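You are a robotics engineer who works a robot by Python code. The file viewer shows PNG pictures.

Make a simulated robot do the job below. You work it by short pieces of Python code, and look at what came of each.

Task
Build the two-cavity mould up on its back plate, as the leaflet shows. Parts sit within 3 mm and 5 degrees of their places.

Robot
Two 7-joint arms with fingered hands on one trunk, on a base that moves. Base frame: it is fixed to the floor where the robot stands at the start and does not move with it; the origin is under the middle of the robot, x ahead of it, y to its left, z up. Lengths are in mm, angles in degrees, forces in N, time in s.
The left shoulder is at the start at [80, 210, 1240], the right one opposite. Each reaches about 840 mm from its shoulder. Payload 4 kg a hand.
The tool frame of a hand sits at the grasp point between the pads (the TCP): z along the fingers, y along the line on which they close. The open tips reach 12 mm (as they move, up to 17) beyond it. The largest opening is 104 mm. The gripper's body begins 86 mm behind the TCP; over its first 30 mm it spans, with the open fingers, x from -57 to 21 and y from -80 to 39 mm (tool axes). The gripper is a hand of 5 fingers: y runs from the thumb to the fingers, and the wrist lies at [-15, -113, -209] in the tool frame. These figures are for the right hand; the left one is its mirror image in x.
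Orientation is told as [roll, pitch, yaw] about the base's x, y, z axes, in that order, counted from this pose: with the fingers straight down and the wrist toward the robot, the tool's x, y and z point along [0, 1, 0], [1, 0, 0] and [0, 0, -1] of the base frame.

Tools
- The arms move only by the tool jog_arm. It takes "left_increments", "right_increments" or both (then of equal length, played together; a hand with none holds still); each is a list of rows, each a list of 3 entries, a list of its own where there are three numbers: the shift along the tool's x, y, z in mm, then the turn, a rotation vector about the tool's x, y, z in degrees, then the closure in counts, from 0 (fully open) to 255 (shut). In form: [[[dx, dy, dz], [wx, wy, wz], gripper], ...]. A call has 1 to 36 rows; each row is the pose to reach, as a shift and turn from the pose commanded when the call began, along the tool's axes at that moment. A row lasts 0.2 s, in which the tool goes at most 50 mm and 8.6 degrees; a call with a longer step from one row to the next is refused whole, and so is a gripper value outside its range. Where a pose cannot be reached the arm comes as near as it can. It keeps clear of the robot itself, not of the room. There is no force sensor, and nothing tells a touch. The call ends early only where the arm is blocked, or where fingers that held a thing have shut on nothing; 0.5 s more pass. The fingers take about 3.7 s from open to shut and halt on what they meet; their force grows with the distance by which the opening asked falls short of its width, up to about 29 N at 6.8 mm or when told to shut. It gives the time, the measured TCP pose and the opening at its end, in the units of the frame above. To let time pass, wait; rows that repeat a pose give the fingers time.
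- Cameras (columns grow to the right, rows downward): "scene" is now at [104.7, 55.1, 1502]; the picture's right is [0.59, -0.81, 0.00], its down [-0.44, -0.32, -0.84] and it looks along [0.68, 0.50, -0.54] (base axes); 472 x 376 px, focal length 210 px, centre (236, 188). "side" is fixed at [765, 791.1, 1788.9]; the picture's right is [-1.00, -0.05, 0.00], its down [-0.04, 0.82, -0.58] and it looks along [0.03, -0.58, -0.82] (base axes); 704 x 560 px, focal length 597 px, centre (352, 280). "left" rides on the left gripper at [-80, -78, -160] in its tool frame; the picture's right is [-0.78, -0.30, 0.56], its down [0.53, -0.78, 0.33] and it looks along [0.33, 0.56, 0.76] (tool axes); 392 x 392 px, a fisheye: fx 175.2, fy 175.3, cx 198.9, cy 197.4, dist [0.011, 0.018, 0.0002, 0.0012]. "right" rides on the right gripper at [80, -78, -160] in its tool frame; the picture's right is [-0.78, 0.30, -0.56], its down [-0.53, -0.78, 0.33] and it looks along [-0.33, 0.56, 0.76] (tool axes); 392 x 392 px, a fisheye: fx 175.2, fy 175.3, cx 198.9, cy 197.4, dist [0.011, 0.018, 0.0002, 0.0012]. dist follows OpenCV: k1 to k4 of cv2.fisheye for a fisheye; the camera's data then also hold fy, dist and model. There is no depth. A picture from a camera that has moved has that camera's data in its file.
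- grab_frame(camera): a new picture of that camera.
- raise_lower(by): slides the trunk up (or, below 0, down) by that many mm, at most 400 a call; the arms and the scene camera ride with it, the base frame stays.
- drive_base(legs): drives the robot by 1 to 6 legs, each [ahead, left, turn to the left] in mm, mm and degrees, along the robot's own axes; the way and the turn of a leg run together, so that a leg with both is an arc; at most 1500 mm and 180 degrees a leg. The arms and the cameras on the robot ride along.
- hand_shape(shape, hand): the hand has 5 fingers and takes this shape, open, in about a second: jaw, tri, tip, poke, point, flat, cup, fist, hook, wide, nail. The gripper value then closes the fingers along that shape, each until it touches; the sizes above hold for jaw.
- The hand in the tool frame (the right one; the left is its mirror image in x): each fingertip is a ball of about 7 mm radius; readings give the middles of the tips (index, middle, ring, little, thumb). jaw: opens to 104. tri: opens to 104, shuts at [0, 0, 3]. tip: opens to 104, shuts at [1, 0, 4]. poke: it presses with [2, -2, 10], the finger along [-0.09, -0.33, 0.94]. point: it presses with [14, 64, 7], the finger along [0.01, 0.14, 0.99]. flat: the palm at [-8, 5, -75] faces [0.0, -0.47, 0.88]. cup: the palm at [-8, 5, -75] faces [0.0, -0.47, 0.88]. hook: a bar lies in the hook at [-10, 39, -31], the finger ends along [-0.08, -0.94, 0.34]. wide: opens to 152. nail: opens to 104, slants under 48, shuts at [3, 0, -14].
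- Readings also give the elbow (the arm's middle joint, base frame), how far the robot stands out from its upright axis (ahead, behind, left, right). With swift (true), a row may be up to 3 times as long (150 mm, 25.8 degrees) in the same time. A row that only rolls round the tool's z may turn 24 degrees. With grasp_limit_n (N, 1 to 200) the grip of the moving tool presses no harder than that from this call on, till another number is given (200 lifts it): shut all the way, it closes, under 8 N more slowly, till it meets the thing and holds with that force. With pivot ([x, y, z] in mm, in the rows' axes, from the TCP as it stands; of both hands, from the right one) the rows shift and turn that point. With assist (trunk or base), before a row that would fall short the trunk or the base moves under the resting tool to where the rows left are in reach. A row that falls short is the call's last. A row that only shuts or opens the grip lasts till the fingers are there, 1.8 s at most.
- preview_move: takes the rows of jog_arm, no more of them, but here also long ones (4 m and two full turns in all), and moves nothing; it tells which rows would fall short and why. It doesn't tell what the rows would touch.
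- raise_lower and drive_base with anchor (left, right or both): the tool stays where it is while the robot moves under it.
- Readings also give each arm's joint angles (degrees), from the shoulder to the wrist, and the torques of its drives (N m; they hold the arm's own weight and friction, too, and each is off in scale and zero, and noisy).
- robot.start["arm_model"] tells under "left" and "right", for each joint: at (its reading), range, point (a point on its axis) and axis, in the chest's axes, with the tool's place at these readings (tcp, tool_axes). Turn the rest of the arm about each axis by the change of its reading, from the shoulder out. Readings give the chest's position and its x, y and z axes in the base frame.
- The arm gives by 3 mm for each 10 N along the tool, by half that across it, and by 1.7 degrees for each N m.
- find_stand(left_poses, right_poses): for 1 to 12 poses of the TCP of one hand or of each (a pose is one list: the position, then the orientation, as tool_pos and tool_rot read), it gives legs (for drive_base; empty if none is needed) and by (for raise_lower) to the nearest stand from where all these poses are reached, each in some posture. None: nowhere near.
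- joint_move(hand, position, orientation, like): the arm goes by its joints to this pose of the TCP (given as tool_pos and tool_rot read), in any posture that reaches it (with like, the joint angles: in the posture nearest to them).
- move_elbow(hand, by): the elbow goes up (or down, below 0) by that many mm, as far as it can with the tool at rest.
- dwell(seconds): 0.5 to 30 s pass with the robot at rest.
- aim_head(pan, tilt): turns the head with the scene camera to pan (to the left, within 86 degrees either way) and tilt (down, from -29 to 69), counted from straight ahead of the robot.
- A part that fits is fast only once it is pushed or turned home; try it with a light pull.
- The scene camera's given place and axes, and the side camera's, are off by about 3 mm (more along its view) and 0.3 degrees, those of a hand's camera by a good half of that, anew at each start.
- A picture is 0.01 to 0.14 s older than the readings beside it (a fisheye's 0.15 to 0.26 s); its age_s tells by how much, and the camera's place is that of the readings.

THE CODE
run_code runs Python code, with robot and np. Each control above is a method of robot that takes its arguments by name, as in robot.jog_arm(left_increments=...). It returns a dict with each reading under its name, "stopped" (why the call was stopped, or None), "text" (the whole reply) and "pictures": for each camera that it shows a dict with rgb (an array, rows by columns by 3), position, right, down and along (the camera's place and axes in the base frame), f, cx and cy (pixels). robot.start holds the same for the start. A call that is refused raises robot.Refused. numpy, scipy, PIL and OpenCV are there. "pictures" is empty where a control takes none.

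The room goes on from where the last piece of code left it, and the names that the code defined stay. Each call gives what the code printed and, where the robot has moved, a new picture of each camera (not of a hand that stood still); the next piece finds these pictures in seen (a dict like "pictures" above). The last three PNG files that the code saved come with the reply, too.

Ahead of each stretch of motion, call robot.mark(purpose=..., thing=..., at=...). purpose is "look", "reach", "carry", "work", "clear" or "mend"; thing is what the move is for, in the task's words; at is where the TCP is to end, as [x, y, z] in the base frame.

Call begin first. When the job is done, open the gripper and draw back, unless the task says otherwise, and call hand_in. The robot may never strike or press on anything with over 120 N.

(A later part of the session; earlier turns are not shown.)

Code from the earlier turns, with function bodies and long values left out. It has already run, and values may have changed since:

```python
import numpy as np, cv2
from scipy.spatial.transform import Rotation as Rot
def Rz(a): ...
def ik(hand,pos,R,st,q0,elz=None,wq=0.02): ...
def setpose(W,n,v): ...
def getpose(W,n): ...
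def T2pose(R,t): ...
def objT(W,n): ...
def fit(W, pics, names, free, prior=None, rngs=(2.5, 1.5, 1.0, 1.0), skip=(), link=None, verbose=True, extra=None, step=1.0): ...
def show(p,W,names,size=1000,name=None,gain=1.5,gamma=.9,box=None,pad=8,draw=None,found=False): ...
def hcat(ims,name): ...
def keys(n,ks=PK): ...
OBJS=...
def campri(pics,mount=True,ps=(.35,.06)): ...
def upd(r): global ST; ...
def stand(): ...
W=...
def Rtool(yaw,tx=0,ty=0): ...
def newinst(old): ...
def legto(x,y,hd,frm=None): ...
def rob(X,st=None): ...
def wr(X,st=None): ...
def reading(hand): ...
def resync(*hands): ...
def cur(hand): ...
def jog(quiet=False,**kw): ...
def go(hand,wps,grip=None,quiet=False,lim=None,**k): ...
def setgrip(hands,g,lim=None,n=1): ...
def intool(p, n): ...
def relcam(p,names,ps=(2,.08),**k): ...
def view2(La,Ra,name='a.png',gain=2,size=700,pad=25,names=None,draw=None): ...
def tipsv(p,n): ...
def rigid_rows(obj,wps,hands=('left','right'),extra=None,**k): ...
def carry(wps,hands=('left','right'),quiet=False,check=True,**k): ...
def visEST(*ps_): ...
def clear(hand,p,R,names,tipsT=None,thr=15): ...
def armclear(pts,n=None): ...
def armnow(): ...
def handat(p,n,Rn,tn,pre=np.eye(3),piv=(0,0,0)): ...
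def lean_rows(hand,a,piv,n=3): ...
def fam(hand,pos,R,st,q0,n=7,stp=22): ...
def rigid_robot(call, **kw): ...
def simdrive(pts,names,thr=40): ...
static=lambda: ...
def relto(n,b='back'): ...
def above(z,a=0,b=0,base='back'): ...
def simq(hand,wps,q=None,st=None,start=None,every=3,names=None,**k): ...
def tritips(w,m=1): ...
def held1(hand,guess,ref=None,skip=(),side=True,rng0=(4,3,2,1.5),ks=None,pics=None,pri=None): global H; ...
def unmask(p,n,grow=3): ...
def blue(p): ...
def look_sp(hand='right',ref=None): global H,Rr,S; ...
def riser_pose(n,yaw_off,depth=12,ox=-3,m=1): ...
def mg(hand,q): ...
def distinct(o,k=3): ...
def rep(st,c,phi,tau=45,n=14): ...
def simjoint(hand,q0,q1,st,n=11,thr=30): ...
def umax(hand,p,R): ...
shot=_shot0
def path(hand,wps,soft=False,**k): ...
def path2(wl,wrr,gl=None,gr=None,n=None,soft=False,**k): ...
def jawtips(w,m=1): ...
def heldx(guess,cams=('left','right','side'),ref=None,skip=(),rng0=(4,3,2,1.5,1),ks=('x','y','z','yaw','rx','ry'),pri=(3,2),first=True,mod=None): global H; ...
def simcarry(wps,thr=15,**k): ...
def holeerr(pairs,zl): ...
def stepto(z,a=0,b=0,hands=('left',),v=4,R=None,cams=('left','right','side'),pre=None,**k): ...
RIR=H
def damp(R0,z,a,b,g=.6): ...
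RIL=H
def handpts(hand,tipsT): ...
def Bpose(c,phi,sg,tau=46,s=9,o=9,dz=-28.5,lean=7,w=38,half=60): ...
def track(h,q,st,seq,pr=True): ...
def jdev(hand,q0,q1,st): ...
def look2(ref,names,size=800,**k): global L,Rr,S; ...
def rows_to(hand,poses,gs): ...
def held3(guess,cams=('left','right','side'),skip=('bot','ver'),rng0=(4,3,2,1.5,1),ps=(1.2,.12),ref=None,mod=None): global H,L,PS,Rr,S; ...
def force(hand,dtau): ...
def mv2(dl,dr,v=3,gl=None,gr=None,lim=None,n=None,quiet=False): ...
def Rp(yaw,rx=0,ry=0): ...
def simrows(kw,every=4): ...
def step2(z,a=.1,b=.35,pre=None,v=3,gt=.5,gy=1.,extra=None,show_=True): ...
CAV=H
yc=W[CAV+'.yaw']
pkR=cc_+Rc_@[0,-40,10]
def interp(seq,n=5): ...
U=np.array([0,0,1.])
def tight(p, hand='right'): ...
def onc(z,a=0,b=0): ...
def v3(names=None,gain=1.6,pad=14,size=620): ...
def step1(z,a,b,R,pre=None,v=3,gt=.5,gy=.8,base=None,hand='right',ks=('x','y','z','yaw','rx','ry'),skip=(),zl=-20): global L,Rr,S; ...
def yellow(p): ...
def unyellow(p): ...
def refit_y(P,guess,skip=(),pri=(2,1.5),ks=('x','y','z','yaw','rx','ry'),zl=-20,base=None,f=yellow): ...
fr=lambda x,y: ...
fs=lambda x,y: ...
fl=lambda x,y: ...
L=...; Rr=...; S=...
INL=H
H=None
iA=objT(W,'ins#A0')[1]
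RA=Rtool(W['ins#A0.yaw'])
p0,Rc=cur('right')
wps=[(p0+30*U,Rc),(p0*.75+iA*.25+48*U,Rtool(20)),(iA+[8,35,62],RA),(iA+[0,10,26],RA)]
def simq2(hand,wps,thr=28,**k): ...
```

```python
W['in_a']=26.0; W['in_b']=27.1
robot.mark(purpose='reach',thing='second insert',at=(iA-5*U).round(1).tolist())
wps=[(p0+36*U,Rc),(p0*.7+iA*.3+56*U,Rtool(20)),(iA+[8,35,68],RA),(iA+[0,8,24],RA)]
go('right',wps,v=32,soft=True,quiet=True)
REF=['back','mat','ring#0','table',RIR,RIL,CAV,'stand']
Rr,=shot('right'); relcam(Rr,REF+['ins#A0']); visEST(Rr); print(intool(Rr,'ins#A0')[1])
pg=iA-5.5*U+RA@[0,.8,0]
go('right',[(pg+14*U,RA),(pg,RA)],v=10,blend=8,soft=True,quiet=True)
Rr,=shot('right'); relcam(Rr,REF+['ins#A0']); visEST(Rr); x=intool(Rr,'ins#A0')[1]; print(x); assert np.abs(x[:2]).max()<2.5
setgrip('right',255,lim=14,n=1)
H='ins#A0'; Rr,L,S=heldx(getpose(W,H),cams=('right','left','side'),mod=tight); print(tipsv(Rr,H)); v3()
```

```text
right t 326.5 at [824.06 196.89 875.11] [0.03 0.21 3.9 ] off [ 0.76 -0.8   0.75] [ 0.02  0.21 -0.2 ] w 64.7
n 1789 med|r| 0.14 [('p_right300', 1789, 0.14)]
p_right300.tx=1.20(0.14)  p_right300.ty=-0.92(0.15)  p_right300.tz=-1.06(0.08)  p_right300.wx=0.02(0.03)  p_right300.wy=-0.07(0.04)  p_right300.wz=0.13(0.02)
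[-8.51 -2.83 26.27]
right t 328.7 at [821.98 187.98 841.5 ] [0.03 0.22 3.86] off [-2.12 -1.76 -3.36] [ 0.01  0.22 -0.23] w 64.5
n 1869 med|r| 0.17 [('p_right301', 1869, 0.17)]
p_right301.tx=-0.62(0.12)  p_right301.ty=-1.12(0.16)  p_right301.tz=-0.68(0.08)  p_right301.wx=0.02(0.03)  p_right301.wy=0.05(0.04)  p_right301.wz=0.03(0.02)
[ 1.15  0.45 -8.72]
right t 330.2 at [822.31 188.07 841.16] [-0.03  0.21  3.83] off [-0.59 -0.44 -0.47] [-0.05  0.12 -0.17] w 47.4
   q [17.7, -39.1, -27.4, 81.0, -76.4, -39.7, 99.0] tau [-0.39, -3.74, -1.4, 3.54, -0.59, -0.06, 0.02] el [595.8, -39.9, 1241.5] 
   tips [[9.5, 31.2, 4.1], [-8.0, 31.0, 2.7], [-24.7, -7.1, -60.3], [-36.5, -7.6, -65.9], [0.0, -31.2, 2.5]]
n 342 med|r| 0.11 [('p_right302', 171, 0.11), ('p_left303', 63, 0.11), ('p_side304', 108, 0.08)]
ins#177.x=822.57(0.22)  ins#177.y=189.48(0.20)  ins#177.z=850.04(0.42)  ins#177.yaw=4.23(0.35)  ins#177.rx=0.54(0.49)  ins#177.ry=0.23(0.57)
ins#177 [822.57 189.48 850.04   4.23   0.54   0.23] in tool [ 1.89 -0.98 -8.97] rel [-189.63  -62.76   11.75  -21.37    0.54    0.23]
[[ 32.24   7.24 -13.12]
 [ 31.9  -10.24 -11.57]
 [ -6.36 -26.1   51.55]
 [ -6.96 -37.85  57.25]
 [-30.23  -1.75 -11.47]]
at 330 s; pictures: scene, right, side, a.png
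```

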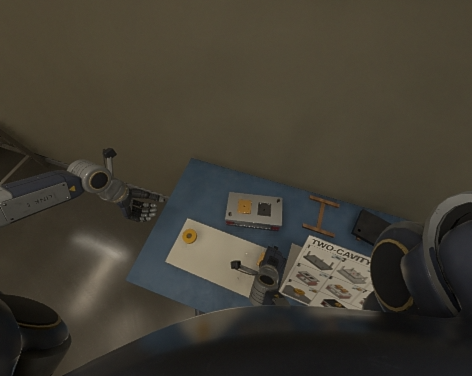

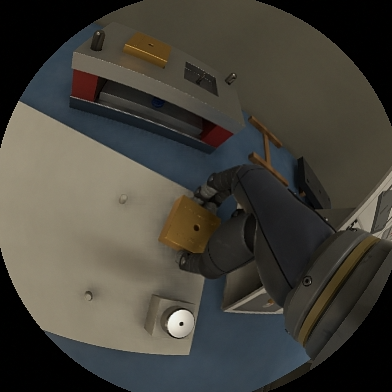

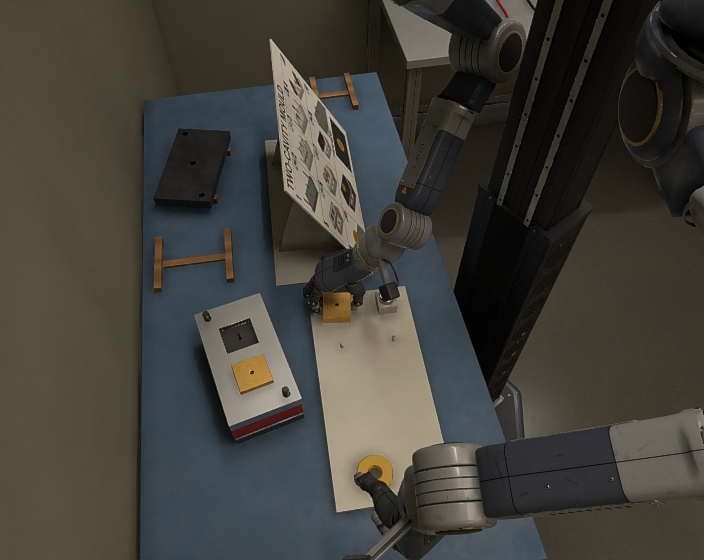

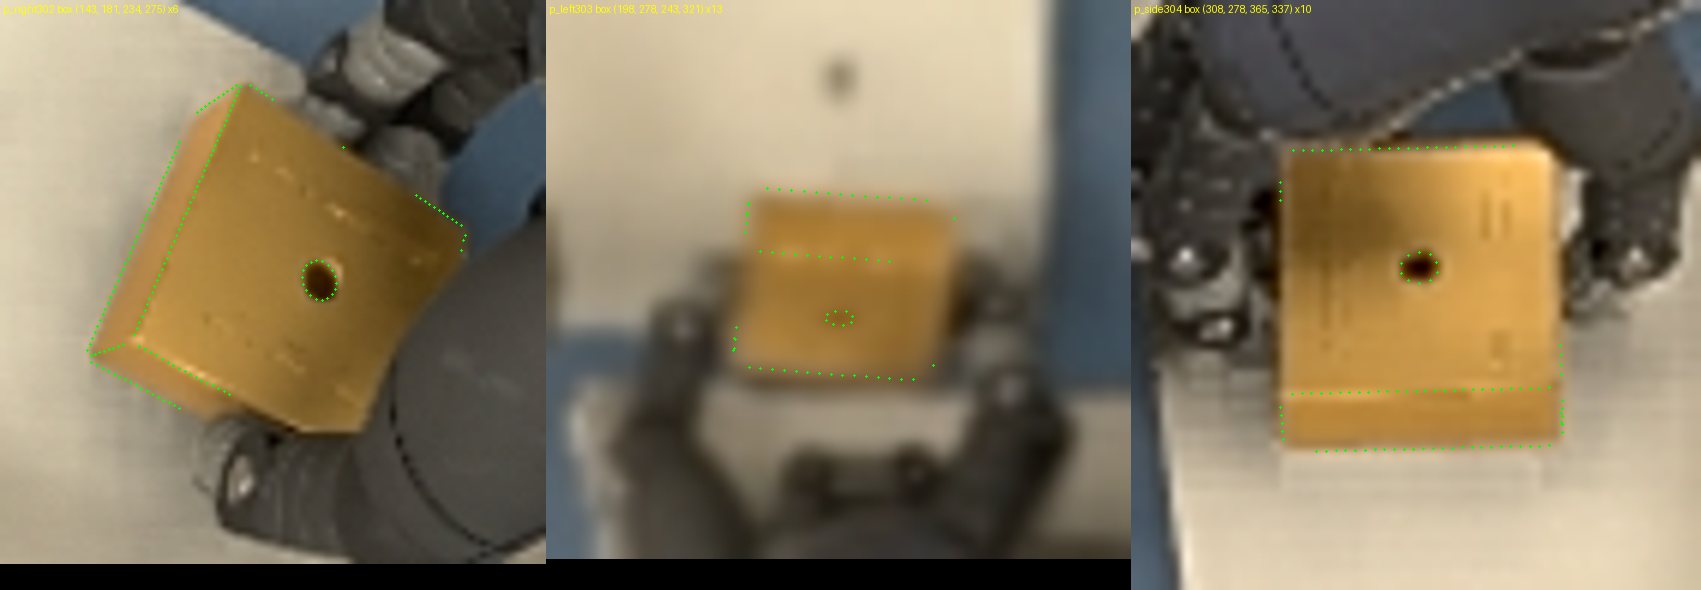

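```python
p0,Rc=cur('right')
kw=rows_to('right',[(p0,Rc),(p0+1.2*U,Rc),(p0+3.3*U+Rc@[1.2,0,0],Rc),(p0+4*U+Rc@[1.6,0,0],Rc)],[117]*4); jog(True,right_increments=kw)
setgrip('right',255,lim=14,n=1)
Rr,L,S=heldx(getpose(W,H),cams=('right','left','side'),mod=tight); print(tipsv(Rr,H))
robot.mark(purpose='carry',thing='second insert',at=pkR.round(1).tolist())
W[H+'.rx']=0; W[H+'.ry']=0; Ro,to=objT(W,H); RI=Rp(yc-90)
wps=[(to+[0,8,30],Ro),(to+[20,45,85],Rp(-12)),(onc(50,-45,-35),Rp(yc-70)),(onc(44,-5,-40),RI),(onc(31.5,0,-39.8),RI)]
simcarry(wps,v=26,w=7); kw=rigid_rows((Ro,to),wps+[(onc(15,0,-40),RI)],hands=('right',),v=26,w=7); simrows(kw,every=2); print(robot.preview_move(**kw)['text'][:200])
p0,Rc=cur('right'); print([clear('right',p0+Rc@rw[0],Rc@Rot.from_rotvec(rw[1],degrees=True).as_matrix(),static(),thr=22) for rw in kw['right_increments']])
```

```text
right t 331.8 at [822.78 190.65 845.8 ] [0.03 0.18 3.9 ] off [-0.74  1.39  0.73] [ 0.04  0.04 -0.04] w 55.6
right t 333.7 at [822.29 190.12 845.54] [-0.03  0.2   3.9 ] off [-0.94  0.3   0.18] [-0.04  0.04 -0.02] w 46.5
   q [17.8, -39.4, -27.6, 81.9, -76.0, -40.0, 98.1] tau [-0.49, -4.09, -1.26, 4.19, -0.7, -0.19, 0.06] el [592.5, -41.7, 1243.0] 
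   tips [[9.0, 30.6, 4.0], [-8.8, 31.5, 3.8], [-24.6, -6.4, -64.0], [-36.3, -6.8, -69.3], [0.2, -31.3, 3.0]]
n 229 med|r| 0.14 [('p_right305', 104, 0.15), ('p_left306', 41, 0.17), ('p_side307', 84, 0.14)]
ins#178.x=822.40(0.24)  ins#178.y=189.33(0.24)  ins#178.z=849.75(0.49)  ins#178.yaw=4.40(0.36)  ins#178.rx=0.27(0.56)  ins#178.ry=0.85(0.66)
ins#178 [822.4  189.33 849.75   4.4    0.27   0.85] in tool [ 0.43 -1.04 -5.12] rel [-189.85  -62.83   11.46  -21.21    0.27    0.85]
[[ 31.83   8.22  -8.78]
 [ 32.55  -9.59  -8.51]
 [ -6.3  -24.75  58.9 ]
 [ -6.87 -36.42  64.24]
 [-30.16   0.04  -8.48]]
0 [823. 193. 862.] umax 875 [('mat', 11.4)]
1 [825. 202. 885.] umax 880 []
2 [832. 214. 905.] umax 891 []
3 [839. 228. 924.] umax 904 []
4 [854. 239. 936.] umax 923 []
5 [874. 248. 940.] umax 945 []
6 [894. 257. 943.] umax 967 []
7 [914. 266. 946.] umax 989 []
8 [934. 274. 949.] umax 1009 []
9 [949. 280. 949.] umax 1025 []
10 [962. 284. 947.] umax 1037 []
11 [976. 289. 942.] umax 1049 [('ej', 13.6)]
12 [983. 292. 932.] umax 1056 [('cav#168', 11.1), ('ej', 3.7)]
   right 0 [ 18. -40. -28.  84. -74. -41.  95.] 0.0 el [ 563. -178.] 1243.0 leaf 118 umax 901
   right 2 [ 25. -41. -35.  92. -71. -50.  90.] 0.0 el [ 555. -158.] 1247.0 leaf 144 umax 912
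   right 4 [ 37. -39. -47.  94. -70. -62.  90.] 0.0 el [ 564. -116.] 1238.0 leaf 165 umax 937
   right 6 [ 54. -34. -59.  89. -69. -70.  93.] 0.0 el [597. -71.] 1220.0 leaf 164 umax 974
   right 8 [ 77. -33. -73.  83. -71. -76.  97.] 0.0 el [636. -20.] 1215.0 leaf 168 umax 1012
   right 10 [ 96. -37. -83.  74. -76. -79. 104.] 0.0 el [675.  27.] 1223.0 leaf 176 umax 1069
   right 12 [107. -35. -90.  66. -74. -81. 113.] 10.3 el [709.  34.] 1219.0 leaf 167 umax 1113
   right 13 [107. -34. -90.  64. -73. -80. 115.] 13.7 el [709.  30.] 1215.0 leaf 162 umax 1114
every row is in reach
right fingertips at the last pose, as now bent (base frame): [[1002.0, 267.0, 908.0], [986.0, 260.0, 908.0], [955.0, 286.0, 976.0], [945.0, 283.0, 982.0], [967.0, 320.0, 909.0]]
[['mat[0]-thumb 15.8'], [], [], [], [], [], [], [], [], [], [], [], ['cav#168[0]-thumb 11.5', 'ins#176[0]-thumb 18.2'], ['back[1]-index 20.6', 'cav#168[0]-thumb -0.5', 'riser#147[0]-index 20.3', 'ins#176[0]-thumb 14.5', 'ej[4]-thumb 19.7']]
at 334 s; pictures: scene, right, side
```

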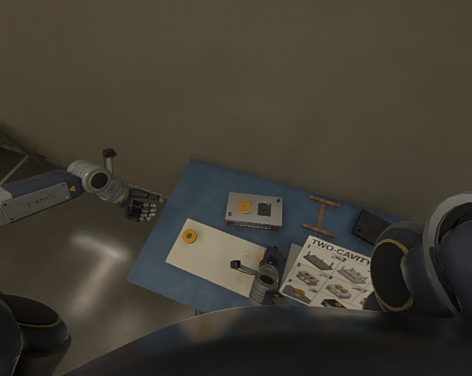

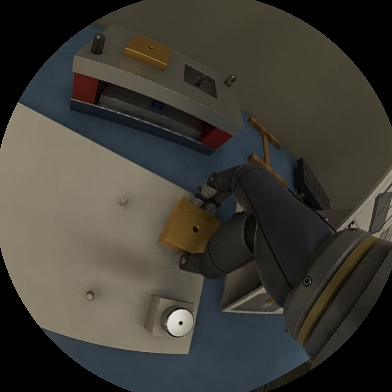

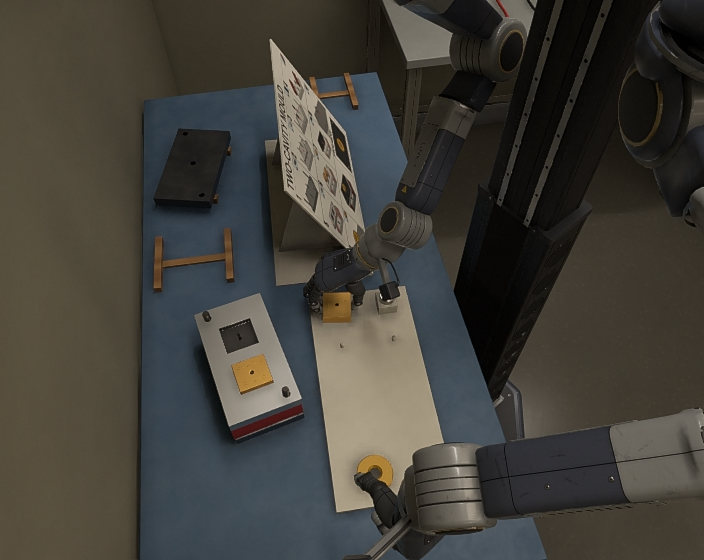

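```python
carry(wps,hands=('right',),v=24,w=6,soft=True); armnow()
Rr,L,S=heldx(T2pose(RI,wps[-1][0]),cams=('right','left','side'),mod=tight,rng0=(5,4,3,2,1.5,1)); print(relto(H,CAV),tipsv(Rr,H)); print(intool(Rr,None)[0],reading('right')[0]); v3()
```

```text
right t 339.7 at [980.2  292.04 927.88] [ -0.01  -0.15 -64.95] off [-2.82  0.92  1.17] [-0.3  -0.14  0.06] w 45.3
   q [-48.2, 17.9, 33.9, 64.7, -40.3, -101.4, 124.6] tau [-0.79, 7.11, -1.2, 5.14, -1.17, -0.74, 0.11] el [764.0, 128.2, 1171.0] 
   tips [[8.2, 29.6, 3.5], [-7.5, 30.0, 4.2], [-25.0, -4.2, -64.9], [-37.0, -4.4, -70.6], [0.2, -31.3, 3.0]]
left arm-leaflet 536; right arm-leaflet 99; 
n 188 med|r| 0.17 [('p_right308', 127, 0.15), ('p_left309', 44, 0.32), ('p_side310', 17, 0.09)]
ins#179.x=984.29(0.16)  ins#179.y=293.87(0.36)  ins#179.z=933.93(0.66)  ins#179.yaw=-68.43(0.34)  ins#179.rx=-6.11(0.66)  ins#179.ry=-0.99(0.61)
ins#179 [984.29 293.87 933.93 -68.43  -6.11  -0.99] in tool [ 3.99 -1.97 -5.8 ] rel [  1.32 -38.52  95.64 -94.03  -6.11  -0.99]
[  1.9  -38.89  33.6  -93.9   -6.02  -0.97] [[ 31.13   7.08  -9.06]
 [ 32.44  -8.4  -11.47]
 [  0.38 -35.29  55.61]
 [  0.97 -47.83  59.98]
 [-29.18  -4.57  -8.9 ]]
[981.52 290.38 928.13] [980.2  292.04 927.88]
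at 340 s; pictures: scene, right, side, a.png
```

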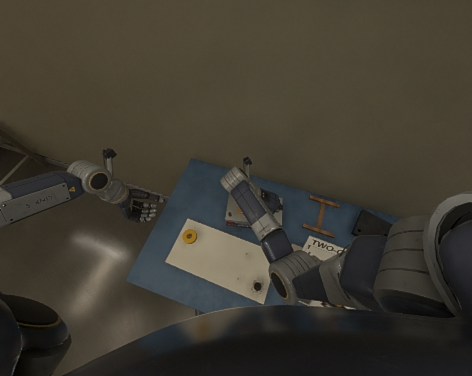

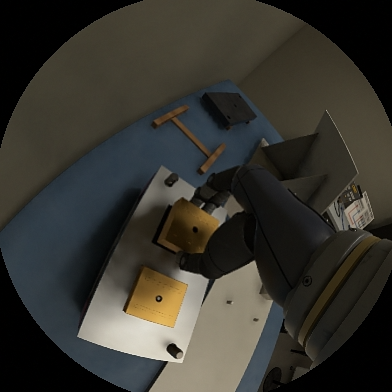

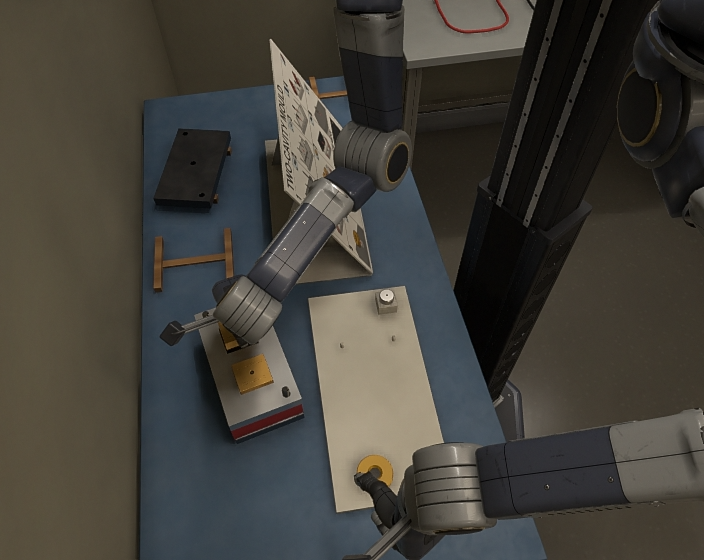

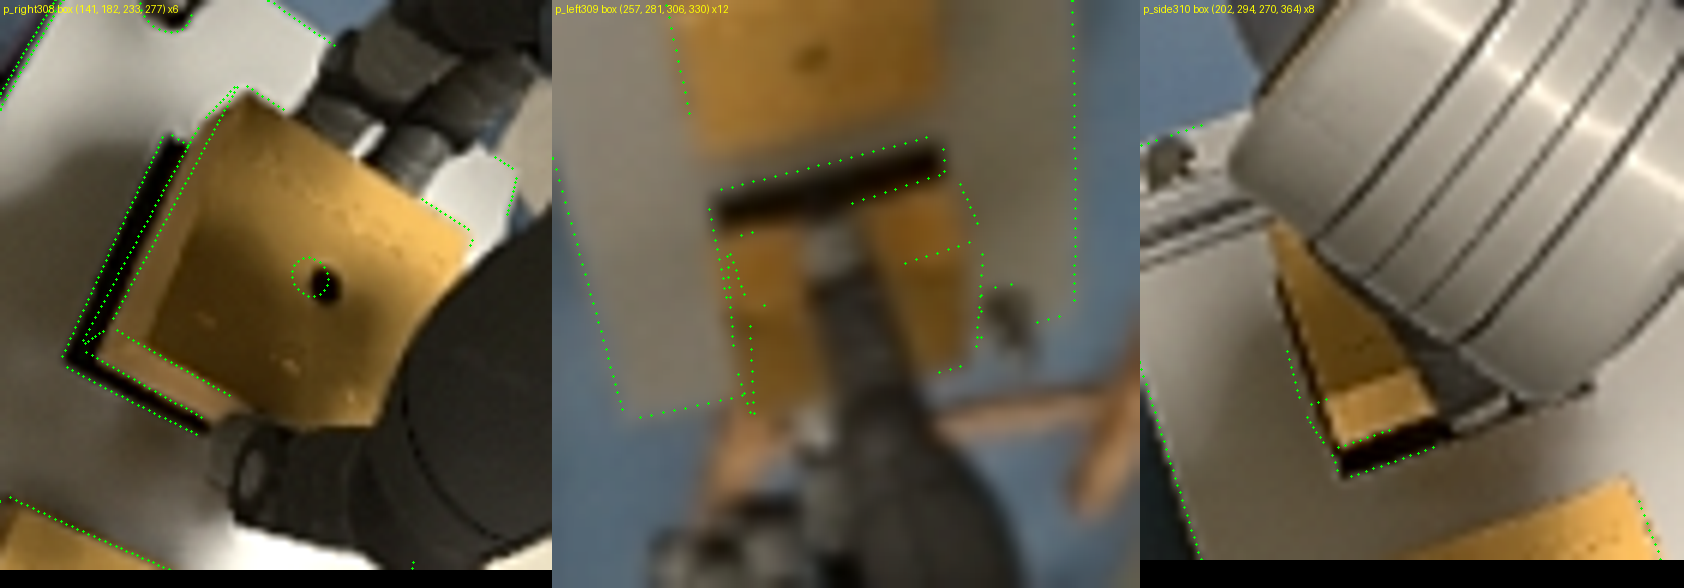

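```python
t_,R_=intool(Rr,None); g=T2pose(RI,t_+R_@[.4,-1.3,-5.1])
e=refit_y([Rr,L,S],g,f=None,pri=(2,2)); print(tipsv(Rr,H)); v3(gain=1.8,size=700,pad=8)
fit(W,[Rr,L,S],[INL],keys(INL),rngs=(1.5,1,1),skip=('bot',)); print(relto(INL,CAV))
```

```text
n 231 med|r| 0.10 [('p_right308', 159, 0.11), ('p_left309', 52, 0.09), ('p_side310', 20, 0.09)]
ins#179.x=981.35(0.13)  ins#179.y=292.00(0.30)  ins#179.z=933.77(0.54)  ins#179.yaw=-64.44(0.32)  ins#179.rx=0.29(0.50)  ins#179.ry=-0.16(0.60)
in tool [ 0.54 -1.52 -5.64] rel [ -1.56 -39.31  33.43 -89.91   0.37  -0.15] bottom [ -1.43 -39.36  13.43]
[[ 31.18   7.35  -9.18]
 [ 31.44  -8.35  -9.83]
 [ -2.86 -25.31  59.35]
 [ -3.17 -37.29  65.09]
 [-29.79  -0.1   -8.62]]
n 433 med|r| 0.12 [('p_right308', 216, 0.11), ('p_left309', 75, 0.13), ('p_side310', 142, 0.15)]
ins#176.x=947.82(0.08)  ins#176.y=364.47(0.08)  ins#176.z=909.90(0.21)  ins#176.yaw=115.55(0.20)  ins#176.rx=1.18(0.38)  ins#176.ry=-0.53(0.47)
[-0.63 40.54  9.58 90.07  1.09 -0.54]
at 340 s; pictures: a.png
```

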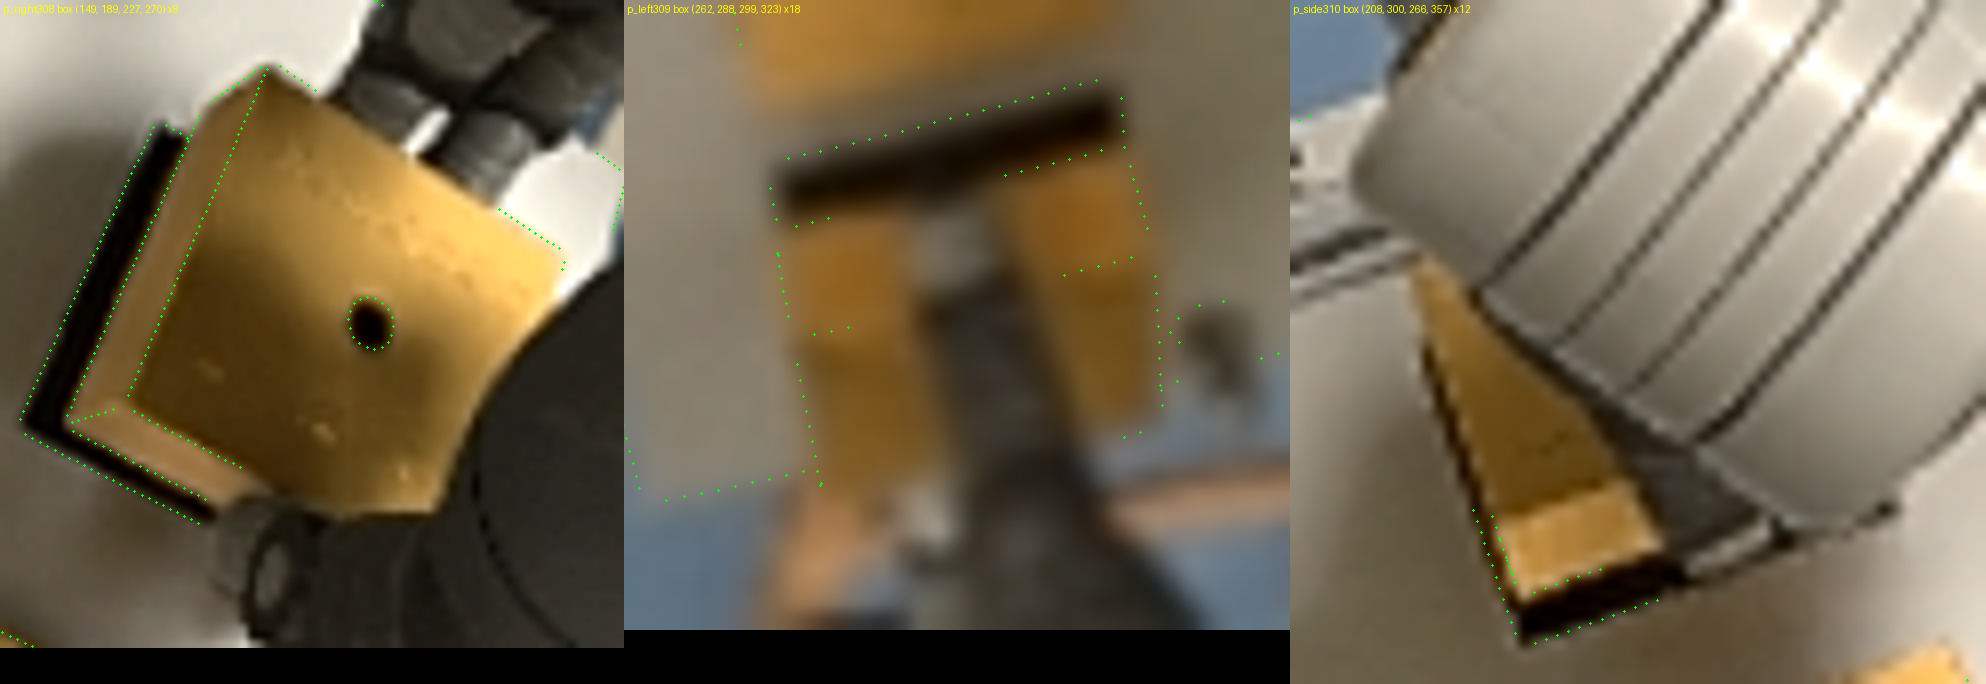

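```python
visEST(Rr); INH=intool(Rr,H)
def step1(z,a,b,R,pre=None,v=3,gt=.5,gy=.8,base=None,hand='right',ks=('x','y','z','yaw','rx','ry'),skip=(),zl=-20,pri=(1.5,1.5)):
    global Rr,L,S,H
    Rq,tq=objT(W,base or CAV); y0=T2pose(R,tq)[3]; d=(W[H+'.yaw']-y0+180)%360-180
    W[H+'.rx']*=gt; W[H+'.ry']*=gt; W[H+'.yaw']=y0+d*gy; t=tq+Rq@[a,b,z]
    carry(([(tq+Rq@[a,b,pre],R)] if pre else [])+[(t,R)],hands=(hand,),v=v,w=2,soft=True,check=False,quiet=True,blend=0)
    return look1(base,hand,ks,skip,zl,pri)
def look1(base=None,hand='right',ks=('x','y','z','yaw','rx','ry'),skip=(),zl=-20,pri=(1.5,1.5)):
    global Rr,L,S,H,PS
    H=newinst(H); p,R=cur(hand); setpose(W,H,T2pose(R@INH[0],p+R@INH[1]))
    Rr,L,S=shot('right','left','side'); PS=[Rr,L,S] if hand=='right' else [L,Rr,S]; [tight(p,hand) for p in PS]
    pp=campri(PS[:2],mount=False,ps=(1.5,.1))
    for k in pp: W[k]=0
    fit(W,PS[:2],[n for n in REF if n in OBJS],list(pp),pp,verbose=0,rngs=(3,2,1.5,1))
    t_,R_=intool(PS[0],None); g=T2pose(R_@INH[0],t_+R_@INH[1]); setpose(W,H,g); print('vis-est',t_-cur(hand)[0],'by hand',relto(H,base or CAV),ST[hand+'_joint torques']); visEST(PS[0])
    return refit_y(PS,g,skip=skip,f=None,pri=pri,ks=ks,zl=zl,base=base)
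e=step1(29,-.3,-39.8,RI)
if np.hypot(e[0]+.3,e[1]+39.8)<1.0: e=step1(22.5,-.3,-39.8,RI,pre=28.3,v=2.5)
v3(gain=1.8,size=700,pad=8)
```

```text
right t 340.6 at [982.69 293.02 924.77] [ -0.01  -0.14 -64.84] off [-0.16  2.54  1.07] [-0.18 -0.24  0.22] w 45.3
vis-est [ 0.14 -0.57  0.43] by hand [ -0.06 -39.42  29.86 -89.88   0.37  -0.16] [-0.32, 7.42, -1.06, 5.22, -1.25, -0.96, 0.06]
n 235 med|r| 0.11 [('p_right311', 165, 0.1), ('p_left312', 56, 0.12), ('p_side313', 14, 0.15)]
ins#180.x=982.72(0.12)  ins#180.y=292.55(0.30)  ins#180.z=930.07(0.51)  ins#180.yaw=-64.46(0.31)  ins#180.rx=0.29(0.49)  ins#180.ry=-0.38(0.56)
in tool [ 0.52 -1.54 -5.51] rel [ -0.08 -39.4   29.73 -89.94   0.38  -0.37] bottom [  0.05 -39.53   9.73]
right t 341.8 at [981.61 291.7  917.39] [ -0.08   0.25 -64.91] off [-1.26  1.22  0.07] [ 0.11 -0.12  0.11] w 45.8
vis-est [ 0.69 -0.77  0.09] by hand [ -0.24 -40.18  22.75 -89.96   0.28   0.3 ] [-0.36, 7.56, -1.05, 4.85, -1.23, -0.82, 0.1]
n 238 med|r| 0.08 [('p_right314', 159, 0.08), ('p_left315', 64, 0.11), ('p_side316', 15, 0.05)]
ins#181.x=982.79(0.12)  ins#181.y=291.48(0.29)  ins#181.z=922.80(0.50)  ins#181.yaw=-64.72(0.31)  ins#181.rx=-0.17(0.48)  ins#181.ry=0.55(0.55)
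in tool [ 0.3  -1.3  -5.35] rel [ -0.47 -40.4   22.46 -90.19  -0.08   0.56] bottom [ -0.5  -40.2    2.46]
at 342 s; pictures: scene, right, side, a.png
```

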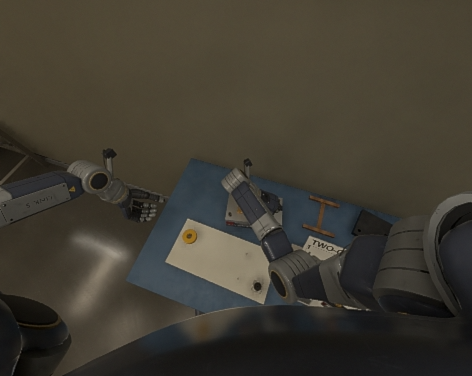

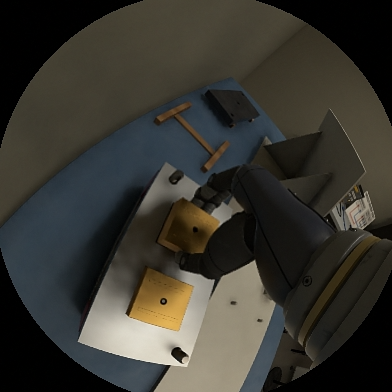

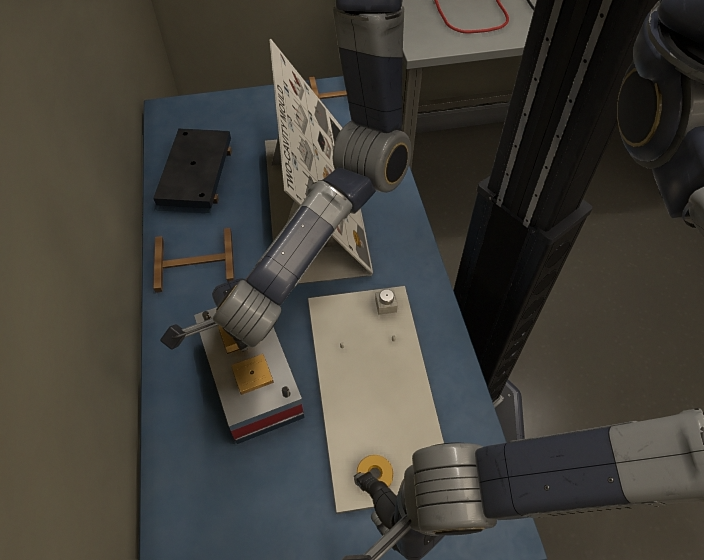

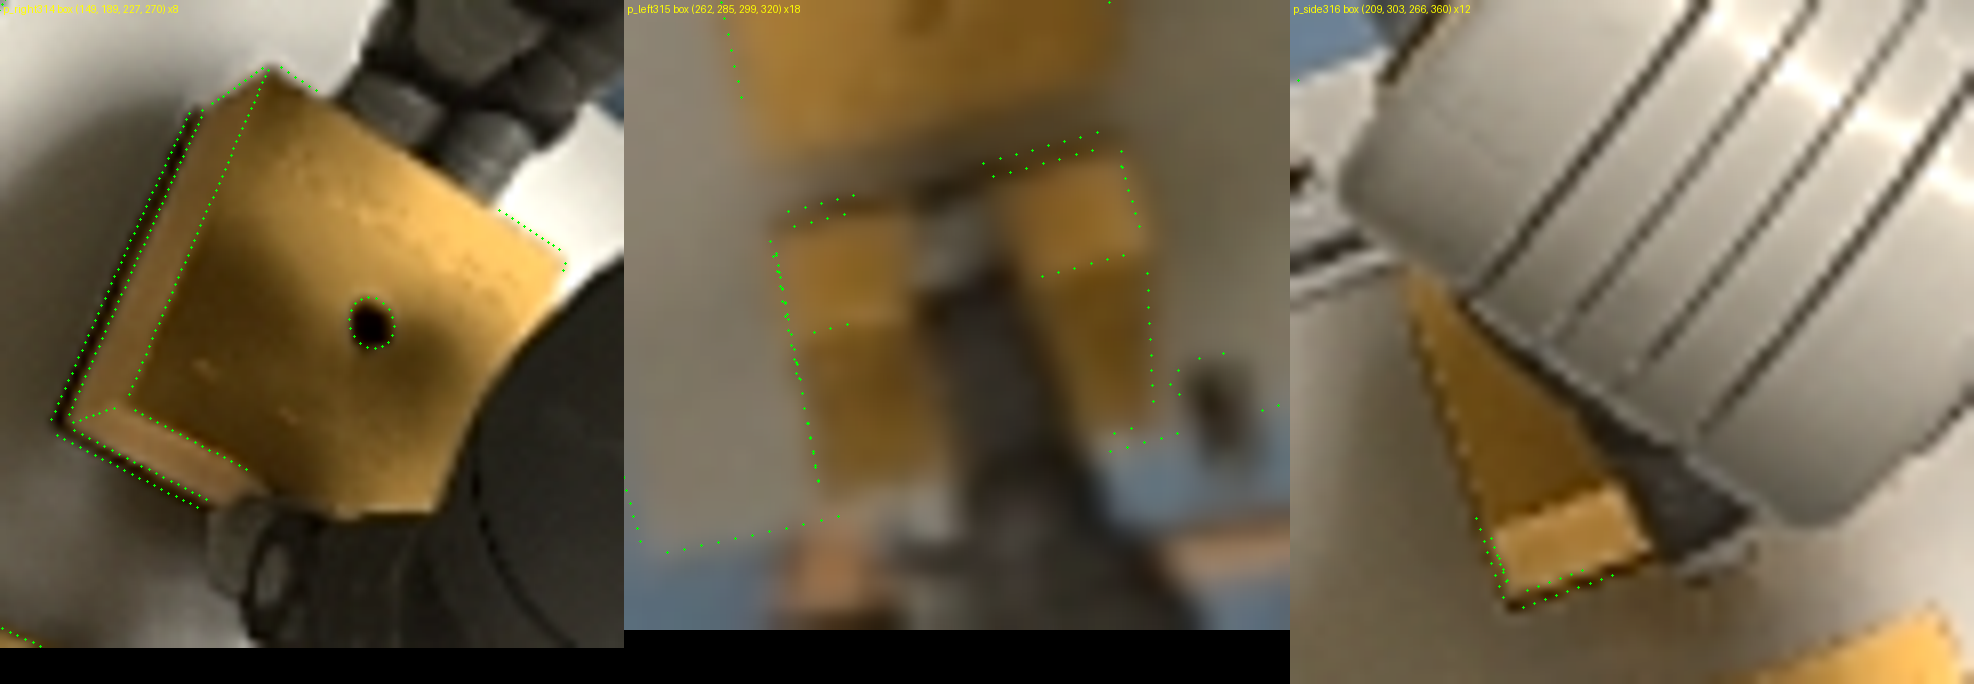

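```python
import inspect
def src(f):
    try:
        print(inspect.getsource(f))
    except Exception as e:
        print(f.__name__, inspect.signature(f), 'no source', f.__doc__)
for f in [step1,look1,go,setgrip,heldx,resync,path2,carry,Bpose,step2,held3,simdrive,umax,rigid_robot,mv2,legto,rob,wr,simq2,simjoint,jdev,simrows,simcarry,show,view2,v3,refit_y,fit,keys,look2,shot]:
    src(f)
print(H, REF, INL)
```

```text
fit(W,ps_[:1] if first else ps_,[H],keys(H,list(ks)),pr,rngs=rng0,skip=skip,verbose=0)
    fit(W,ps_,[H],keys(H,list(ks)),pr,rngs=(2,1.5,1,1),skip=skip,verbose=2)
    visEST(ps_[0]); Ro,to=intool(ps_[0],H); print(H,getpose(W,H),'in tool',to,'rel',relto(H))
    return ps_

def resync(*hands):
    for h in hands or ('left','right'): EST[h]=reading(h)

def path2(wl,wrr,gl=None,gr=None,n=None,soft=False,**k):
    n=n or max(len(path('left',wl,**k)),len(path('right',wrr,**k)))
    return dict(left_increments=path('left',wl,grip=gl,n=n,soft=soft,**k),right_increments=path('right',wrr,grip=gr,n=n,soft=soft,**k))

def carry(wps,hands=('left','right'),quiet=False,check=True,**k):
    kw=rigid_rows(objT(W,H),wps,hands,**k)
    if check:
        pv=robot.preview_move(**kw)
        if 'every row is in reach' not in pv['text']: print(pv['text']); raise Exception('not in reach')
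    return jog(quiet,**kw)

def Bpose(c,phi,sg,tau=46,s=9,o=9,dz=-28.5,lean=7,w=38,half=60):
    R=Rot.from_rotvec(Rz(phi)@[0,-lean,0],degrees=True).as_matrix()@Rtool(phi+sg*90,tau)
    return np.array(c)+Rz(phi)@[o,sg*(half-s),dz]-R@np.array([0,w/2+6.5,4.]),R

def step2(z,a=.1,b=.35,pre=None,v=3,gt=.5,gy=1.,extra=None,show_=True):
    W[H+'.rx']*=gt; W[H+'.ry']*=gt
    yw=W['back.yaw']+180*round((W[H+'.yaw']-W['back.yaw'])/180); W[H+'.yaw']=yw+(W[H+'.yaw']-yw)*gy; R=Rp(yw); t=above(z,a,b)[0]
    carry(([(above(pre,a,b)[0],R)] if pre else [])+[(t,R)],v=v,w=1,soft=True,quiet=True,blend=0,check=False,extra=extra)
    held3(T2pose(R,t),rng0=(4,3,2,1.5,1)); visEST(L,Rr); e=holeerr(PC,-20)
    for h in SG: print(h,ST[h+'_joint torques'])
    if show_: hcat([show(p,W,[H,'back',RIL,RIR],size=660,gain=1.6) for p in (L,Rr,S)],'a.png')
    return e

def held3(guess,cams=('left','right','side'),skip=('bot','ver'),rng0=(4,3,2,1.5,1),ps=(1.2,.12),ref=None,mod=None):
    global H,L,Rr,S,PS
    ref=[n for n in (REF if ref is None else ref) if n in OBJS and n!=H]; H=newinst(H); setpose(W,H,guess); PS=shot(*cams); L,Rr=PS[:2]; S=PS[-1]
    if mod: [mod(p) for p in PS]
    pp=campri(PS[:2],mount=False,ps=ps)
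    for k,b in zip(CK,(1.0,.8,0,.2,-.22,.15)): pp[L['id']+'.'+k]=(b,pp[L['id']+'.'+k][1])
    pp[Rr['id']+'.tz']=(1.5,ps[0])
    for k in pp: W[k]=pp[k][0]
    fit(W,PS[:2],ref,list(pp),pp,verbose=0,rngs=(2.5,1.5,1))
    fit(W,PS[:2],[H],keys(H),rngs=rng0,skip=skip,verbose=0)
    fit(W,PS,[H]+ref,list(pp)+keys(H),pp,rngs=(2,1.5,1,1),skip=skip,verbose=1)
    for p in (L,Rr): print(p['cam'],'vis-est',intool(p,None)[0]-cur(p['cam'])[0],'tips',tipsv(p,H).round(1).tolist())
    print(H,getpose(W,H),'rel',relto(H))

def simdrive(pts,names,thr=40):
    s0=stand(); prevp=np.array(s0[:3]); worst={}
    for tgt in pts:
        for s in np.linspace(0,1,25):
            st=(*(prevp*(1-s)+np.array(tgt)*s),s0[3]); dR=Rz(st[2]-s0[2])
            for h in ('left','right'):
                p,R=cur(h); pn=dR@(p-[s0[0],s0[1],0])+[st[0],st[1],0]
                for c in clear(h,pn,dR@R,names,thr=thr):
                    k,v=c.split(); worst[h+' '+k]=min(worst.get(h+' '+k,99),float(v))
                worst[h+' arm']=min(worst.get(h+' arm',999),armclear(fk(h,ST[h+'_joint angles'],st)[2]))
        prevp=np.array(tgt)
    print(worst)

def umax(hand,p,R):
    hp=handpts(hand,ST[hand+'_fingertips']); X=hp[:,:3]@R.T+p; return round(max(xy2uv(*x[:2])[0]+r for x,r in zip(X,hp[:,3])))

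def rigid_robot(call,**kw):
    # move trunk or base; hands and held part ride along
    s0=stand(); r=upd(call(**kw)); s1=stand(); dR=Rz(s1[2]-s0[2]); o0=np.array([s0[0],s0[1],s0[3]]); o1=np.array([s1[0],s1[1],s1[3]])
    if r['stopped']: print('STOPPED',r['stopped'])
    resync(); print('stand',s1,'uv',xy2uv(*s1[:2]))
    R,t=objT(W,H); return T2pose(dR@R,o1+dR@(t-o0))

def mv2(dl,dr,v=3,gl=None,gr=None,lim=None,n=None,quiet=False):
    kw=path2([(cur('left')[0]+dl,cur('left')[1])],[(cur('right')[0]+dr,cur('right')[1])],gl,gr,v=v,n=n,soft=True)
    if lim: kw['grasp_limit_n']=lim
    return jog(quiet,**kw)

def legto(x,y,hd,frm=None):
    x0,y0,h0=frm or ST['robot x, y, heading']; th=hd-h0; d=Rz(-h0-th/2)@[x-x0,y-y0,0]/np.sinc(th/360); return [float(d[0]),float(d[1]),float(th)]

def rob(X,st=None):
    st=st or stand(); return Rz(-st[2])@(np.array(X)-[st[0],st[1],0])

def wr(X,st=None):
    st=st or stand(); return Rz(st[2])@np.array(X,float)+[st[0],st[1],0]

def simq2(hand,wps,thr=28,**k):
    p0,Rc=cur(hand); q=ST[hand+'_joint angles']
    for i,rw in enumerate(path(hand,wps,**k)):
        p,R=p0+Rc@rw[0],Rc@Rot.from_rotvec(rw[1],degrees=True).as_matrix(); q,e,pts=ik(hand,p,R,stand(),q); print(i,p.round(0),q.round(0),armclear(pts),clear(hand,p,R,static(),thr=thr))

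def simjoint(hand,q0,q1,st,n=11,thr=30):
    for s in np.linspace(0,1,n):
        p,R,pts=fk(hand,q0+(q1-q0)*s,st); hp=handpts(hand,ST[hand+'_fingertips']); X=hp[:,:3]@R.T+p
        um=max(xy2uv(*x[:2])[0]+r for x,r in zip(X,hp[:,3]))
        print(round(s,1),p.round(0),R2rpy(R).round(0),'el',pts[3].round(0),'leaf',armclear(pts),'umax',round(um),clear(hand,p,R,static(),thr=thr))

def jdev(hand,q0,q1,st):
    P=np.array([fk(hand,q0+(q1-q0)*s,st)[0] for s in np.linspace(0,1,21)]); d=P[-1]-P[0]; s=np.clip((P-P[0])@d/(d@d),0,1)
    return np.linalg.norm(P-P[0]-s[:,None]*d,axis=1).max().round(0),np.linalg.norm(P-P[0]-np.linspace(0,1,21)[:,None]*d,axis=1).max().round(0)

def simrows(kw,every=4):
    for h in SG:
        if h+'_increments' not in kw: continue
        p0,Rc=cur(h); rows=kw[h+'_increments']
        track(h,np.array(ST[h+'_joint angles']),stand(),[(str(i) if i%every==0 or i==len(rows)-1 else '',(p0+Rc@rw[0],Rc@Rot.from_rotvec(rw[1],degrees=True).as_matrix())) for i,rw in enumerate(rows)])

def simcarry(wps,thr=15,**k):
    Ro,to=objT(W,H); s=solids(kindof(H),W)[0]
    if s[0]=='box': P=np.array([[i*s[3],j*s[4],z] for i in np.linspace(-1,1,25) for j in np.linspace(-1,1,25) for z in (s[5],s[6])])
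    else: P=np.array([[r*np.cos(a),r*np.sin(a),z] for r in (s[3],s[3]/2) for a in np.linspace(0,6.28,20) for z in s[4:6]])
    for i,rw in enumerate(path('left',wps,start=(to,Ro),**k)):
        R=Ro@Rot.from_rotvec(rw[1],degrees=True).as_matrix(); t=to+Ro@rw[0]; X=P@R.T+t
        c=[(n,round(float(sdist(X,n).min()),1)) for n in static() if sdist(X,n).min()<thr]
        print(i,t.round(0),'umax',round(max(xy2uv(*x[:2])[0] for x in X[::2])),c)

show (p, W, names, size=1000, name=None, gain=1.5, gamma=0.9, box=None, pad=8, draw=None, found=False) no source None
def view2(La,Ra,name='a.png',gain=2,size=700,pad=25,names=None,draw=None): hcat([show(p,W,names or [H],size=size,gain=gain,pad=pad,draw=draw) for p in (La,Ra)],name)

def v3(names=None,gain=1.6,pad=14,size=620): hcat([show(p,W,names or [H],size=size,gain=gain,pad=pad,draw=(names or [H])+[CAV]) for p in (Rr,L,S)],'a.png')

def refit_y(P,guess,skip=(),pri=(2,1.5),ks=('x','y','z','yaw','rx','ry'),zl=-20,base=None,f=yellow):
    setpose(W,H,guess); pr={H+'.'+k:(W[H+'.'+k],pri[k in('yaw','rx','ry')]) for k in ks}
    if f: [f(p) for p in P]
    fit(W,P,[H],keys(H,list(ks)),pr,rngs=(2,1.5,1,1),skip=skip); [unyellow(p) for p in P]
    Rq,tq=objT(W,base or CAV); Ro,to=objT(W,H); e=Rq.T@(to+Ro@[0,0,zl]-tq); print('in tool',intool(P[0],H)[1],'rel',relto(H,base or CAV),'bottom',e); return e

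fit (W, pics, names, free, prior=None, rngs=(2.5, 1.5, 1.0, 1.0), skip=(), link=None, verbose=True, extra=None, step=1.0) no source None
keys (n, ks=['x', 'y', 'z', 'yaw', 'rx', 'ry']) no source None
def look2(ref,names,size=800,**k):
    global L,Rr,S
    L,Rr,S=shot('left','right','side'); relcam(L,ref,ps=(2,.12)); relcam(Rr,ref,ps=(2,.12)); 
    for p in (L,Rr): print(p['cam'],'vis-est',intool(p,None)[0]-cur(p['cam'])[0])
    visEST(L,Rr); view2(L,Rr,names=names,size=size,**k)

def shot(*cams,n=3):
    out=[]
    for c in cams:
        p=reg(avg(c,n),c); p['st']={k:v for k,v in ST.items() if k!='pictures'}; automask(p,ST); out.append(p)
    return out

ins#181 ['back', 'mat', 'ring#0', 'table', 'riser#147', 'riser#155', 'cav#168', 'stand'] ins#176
at 342 s; pictures: none, as the robot has not moved
```

```python
print(ST['right_joint torques'], cur('right')[0])
robot.mark(purpose='carry',thing='second insert',at=(cur('right')[0]+[0,0,-6.5]).round(1).tolist())
e=step1(16,-.3,-39.8,RI,pre=22,v=2.5,skip=('bot',))
v3()
```

```text
[-0.36, 7.56, -1.05, 4.85, -1.23, -0.82, 0.1] [983.05 290.2  917.44]
right t 343.0 at [982.15 292.11 911.79] [ -0.13   0.11 -64.92] off [-0.81  1.33  0.8 ] [ 0.13  0.1  -0.1 ] w 45.8
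vis-est [ 0.36 -0.91 -0.12] by hand [ -0.19 -39.96  16.49 -89.92   0.28   0.22] [-0.28, 7.37, -1.2, 4.28, -0.98, -0.8, 0.08]
n 151 med|r| 0.11 [('p_right317', 111, 0.12), ('p_left318', 34, 0.11), ('p_side319', 6, 0.03)]
ins#182.x=982.71(0.15)  ins#182.y=292.22(0.38)  ins#182.z=916.99(0.64)  ins#182.yaw=-64.14(0.38)  ins#182.rx=0.69(0.68)  ins#182.ry=-0.05(0.68)
in tool [ 0.5 -1.8 -5.8] rel [ -0.22 -39.69  16.66 -89.62   0.77  -0.04] bottom [  0.05 -39.7   -3.34]
at 343 s; pictures: scene, right, side, a.png
```

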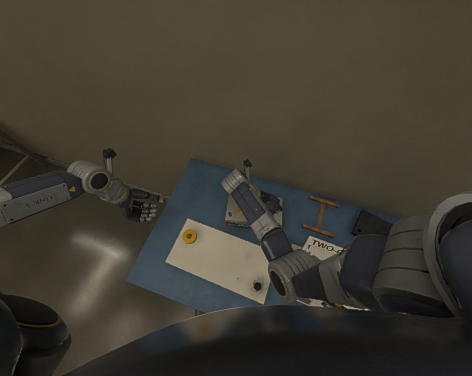

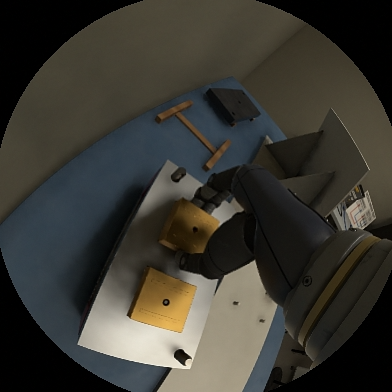

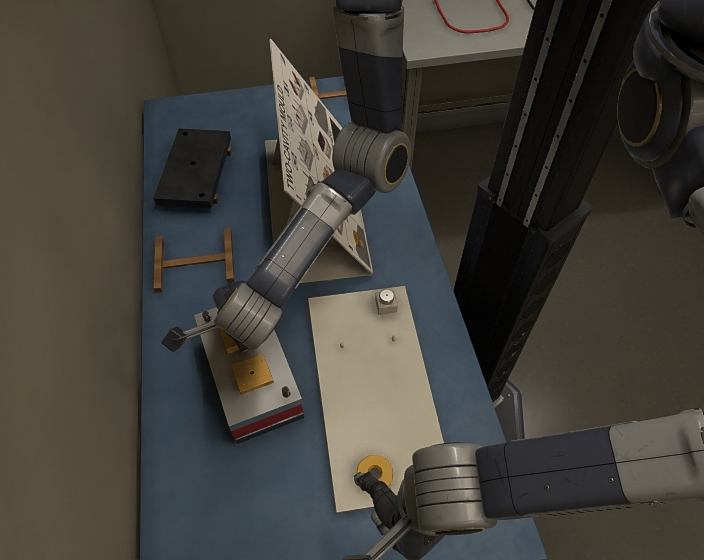

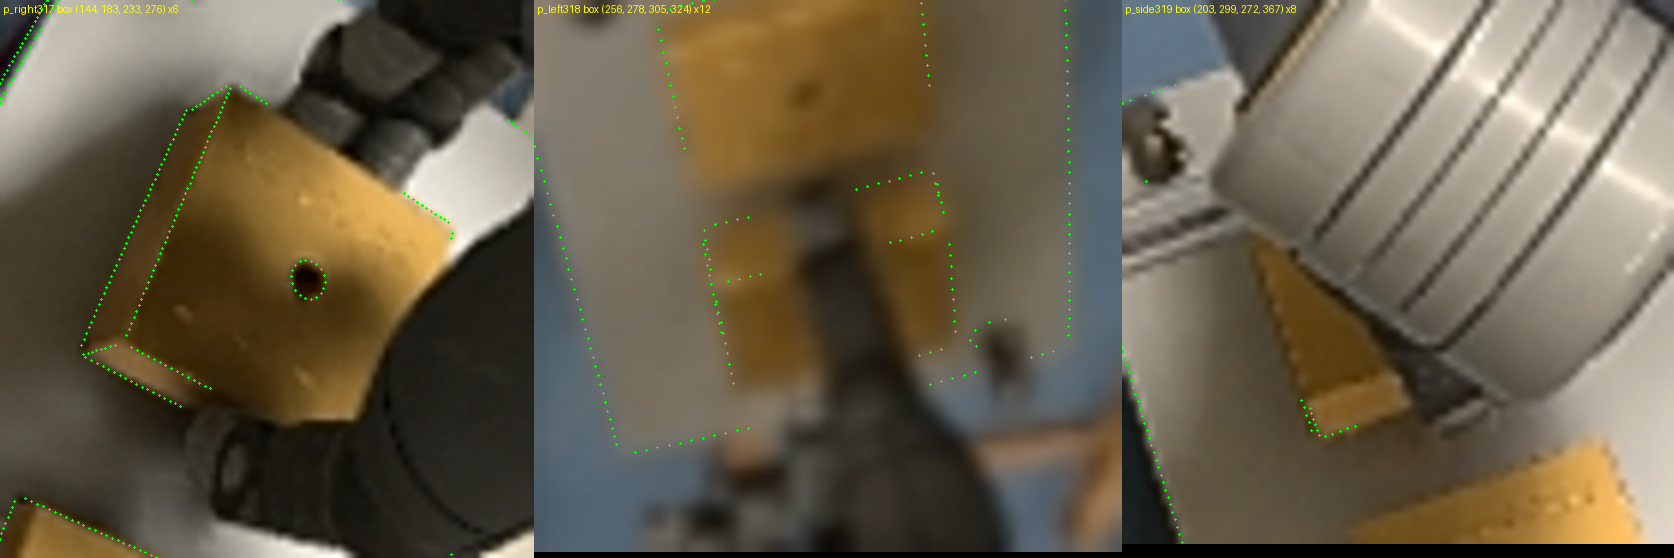

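```python
robot.mark(purpose='clear',thing='second insert',at=(cur('right')[0]).round(1).tolist())
setgrip('right',110)
Rq,tq=objT(W,CAV)
PS=heldx(T2pose(RI,tq+Rq@[-.2,-39.8,10]),cams=('right','left','side'),mod=tight,skip=('bot',),pri=(3,2),rng0=(3,2,1.5,1),first=False)
Rr,L,S=PS; print(relto(H,CAV), relto(INL,CAV)); v3()
```

```text
right t 345.2 at [982.29 291.98 912.23] [ -0.15  -0.06 -64.91] off [-0.71  1.58  1.05] [-0.08  0.01 -0.05] w 60.4
   q [-47.0, 18.6, 33.9, 60.5, -40.6, -98.2, 125.9] tau [-0.38, 6.05, -0.59, 3.19, -0.33, -0.41, -0.01] el [767.0, 132.1, 1175.2] 
   tips [[9.3, 37.9, 3.7], [-9.2, 37.1, 3.4], [-25.4, -7.5, -55.5], [-35.3, -9.6, -62.2], [-0.1, -38.5, 3.5]]
n 164 med|r| 0.21 [('p_right320', 138, 0.22), ('p_left321', 20, 0.15), ('p_side322', 6, 0.16)]
ins#183.x=982.60(0.17)  ins#183.y=291.86(0.50)  ins#183.z=909.41(0.89)  ins#183.yaw=-65.02(0.41)  ins#183.rx=-0.88(0.73)  ins#183.ry=0.17(0.78)
ins#183 [982.6  291.86 909.41 -65.02  -0.88   0.17] in tool [ 0.54 -1.7   1.31] rel [ -1.07 -39.6   71.13 -90.63  -0.88   0.17]
[ -0.45 -39.96   9.08 -90.5   -0.8    0.18] [-0.63 40.54  9.58 90.07  1.09 -0.54]
at 345 s; pictures: scene, right, side, a.png
```

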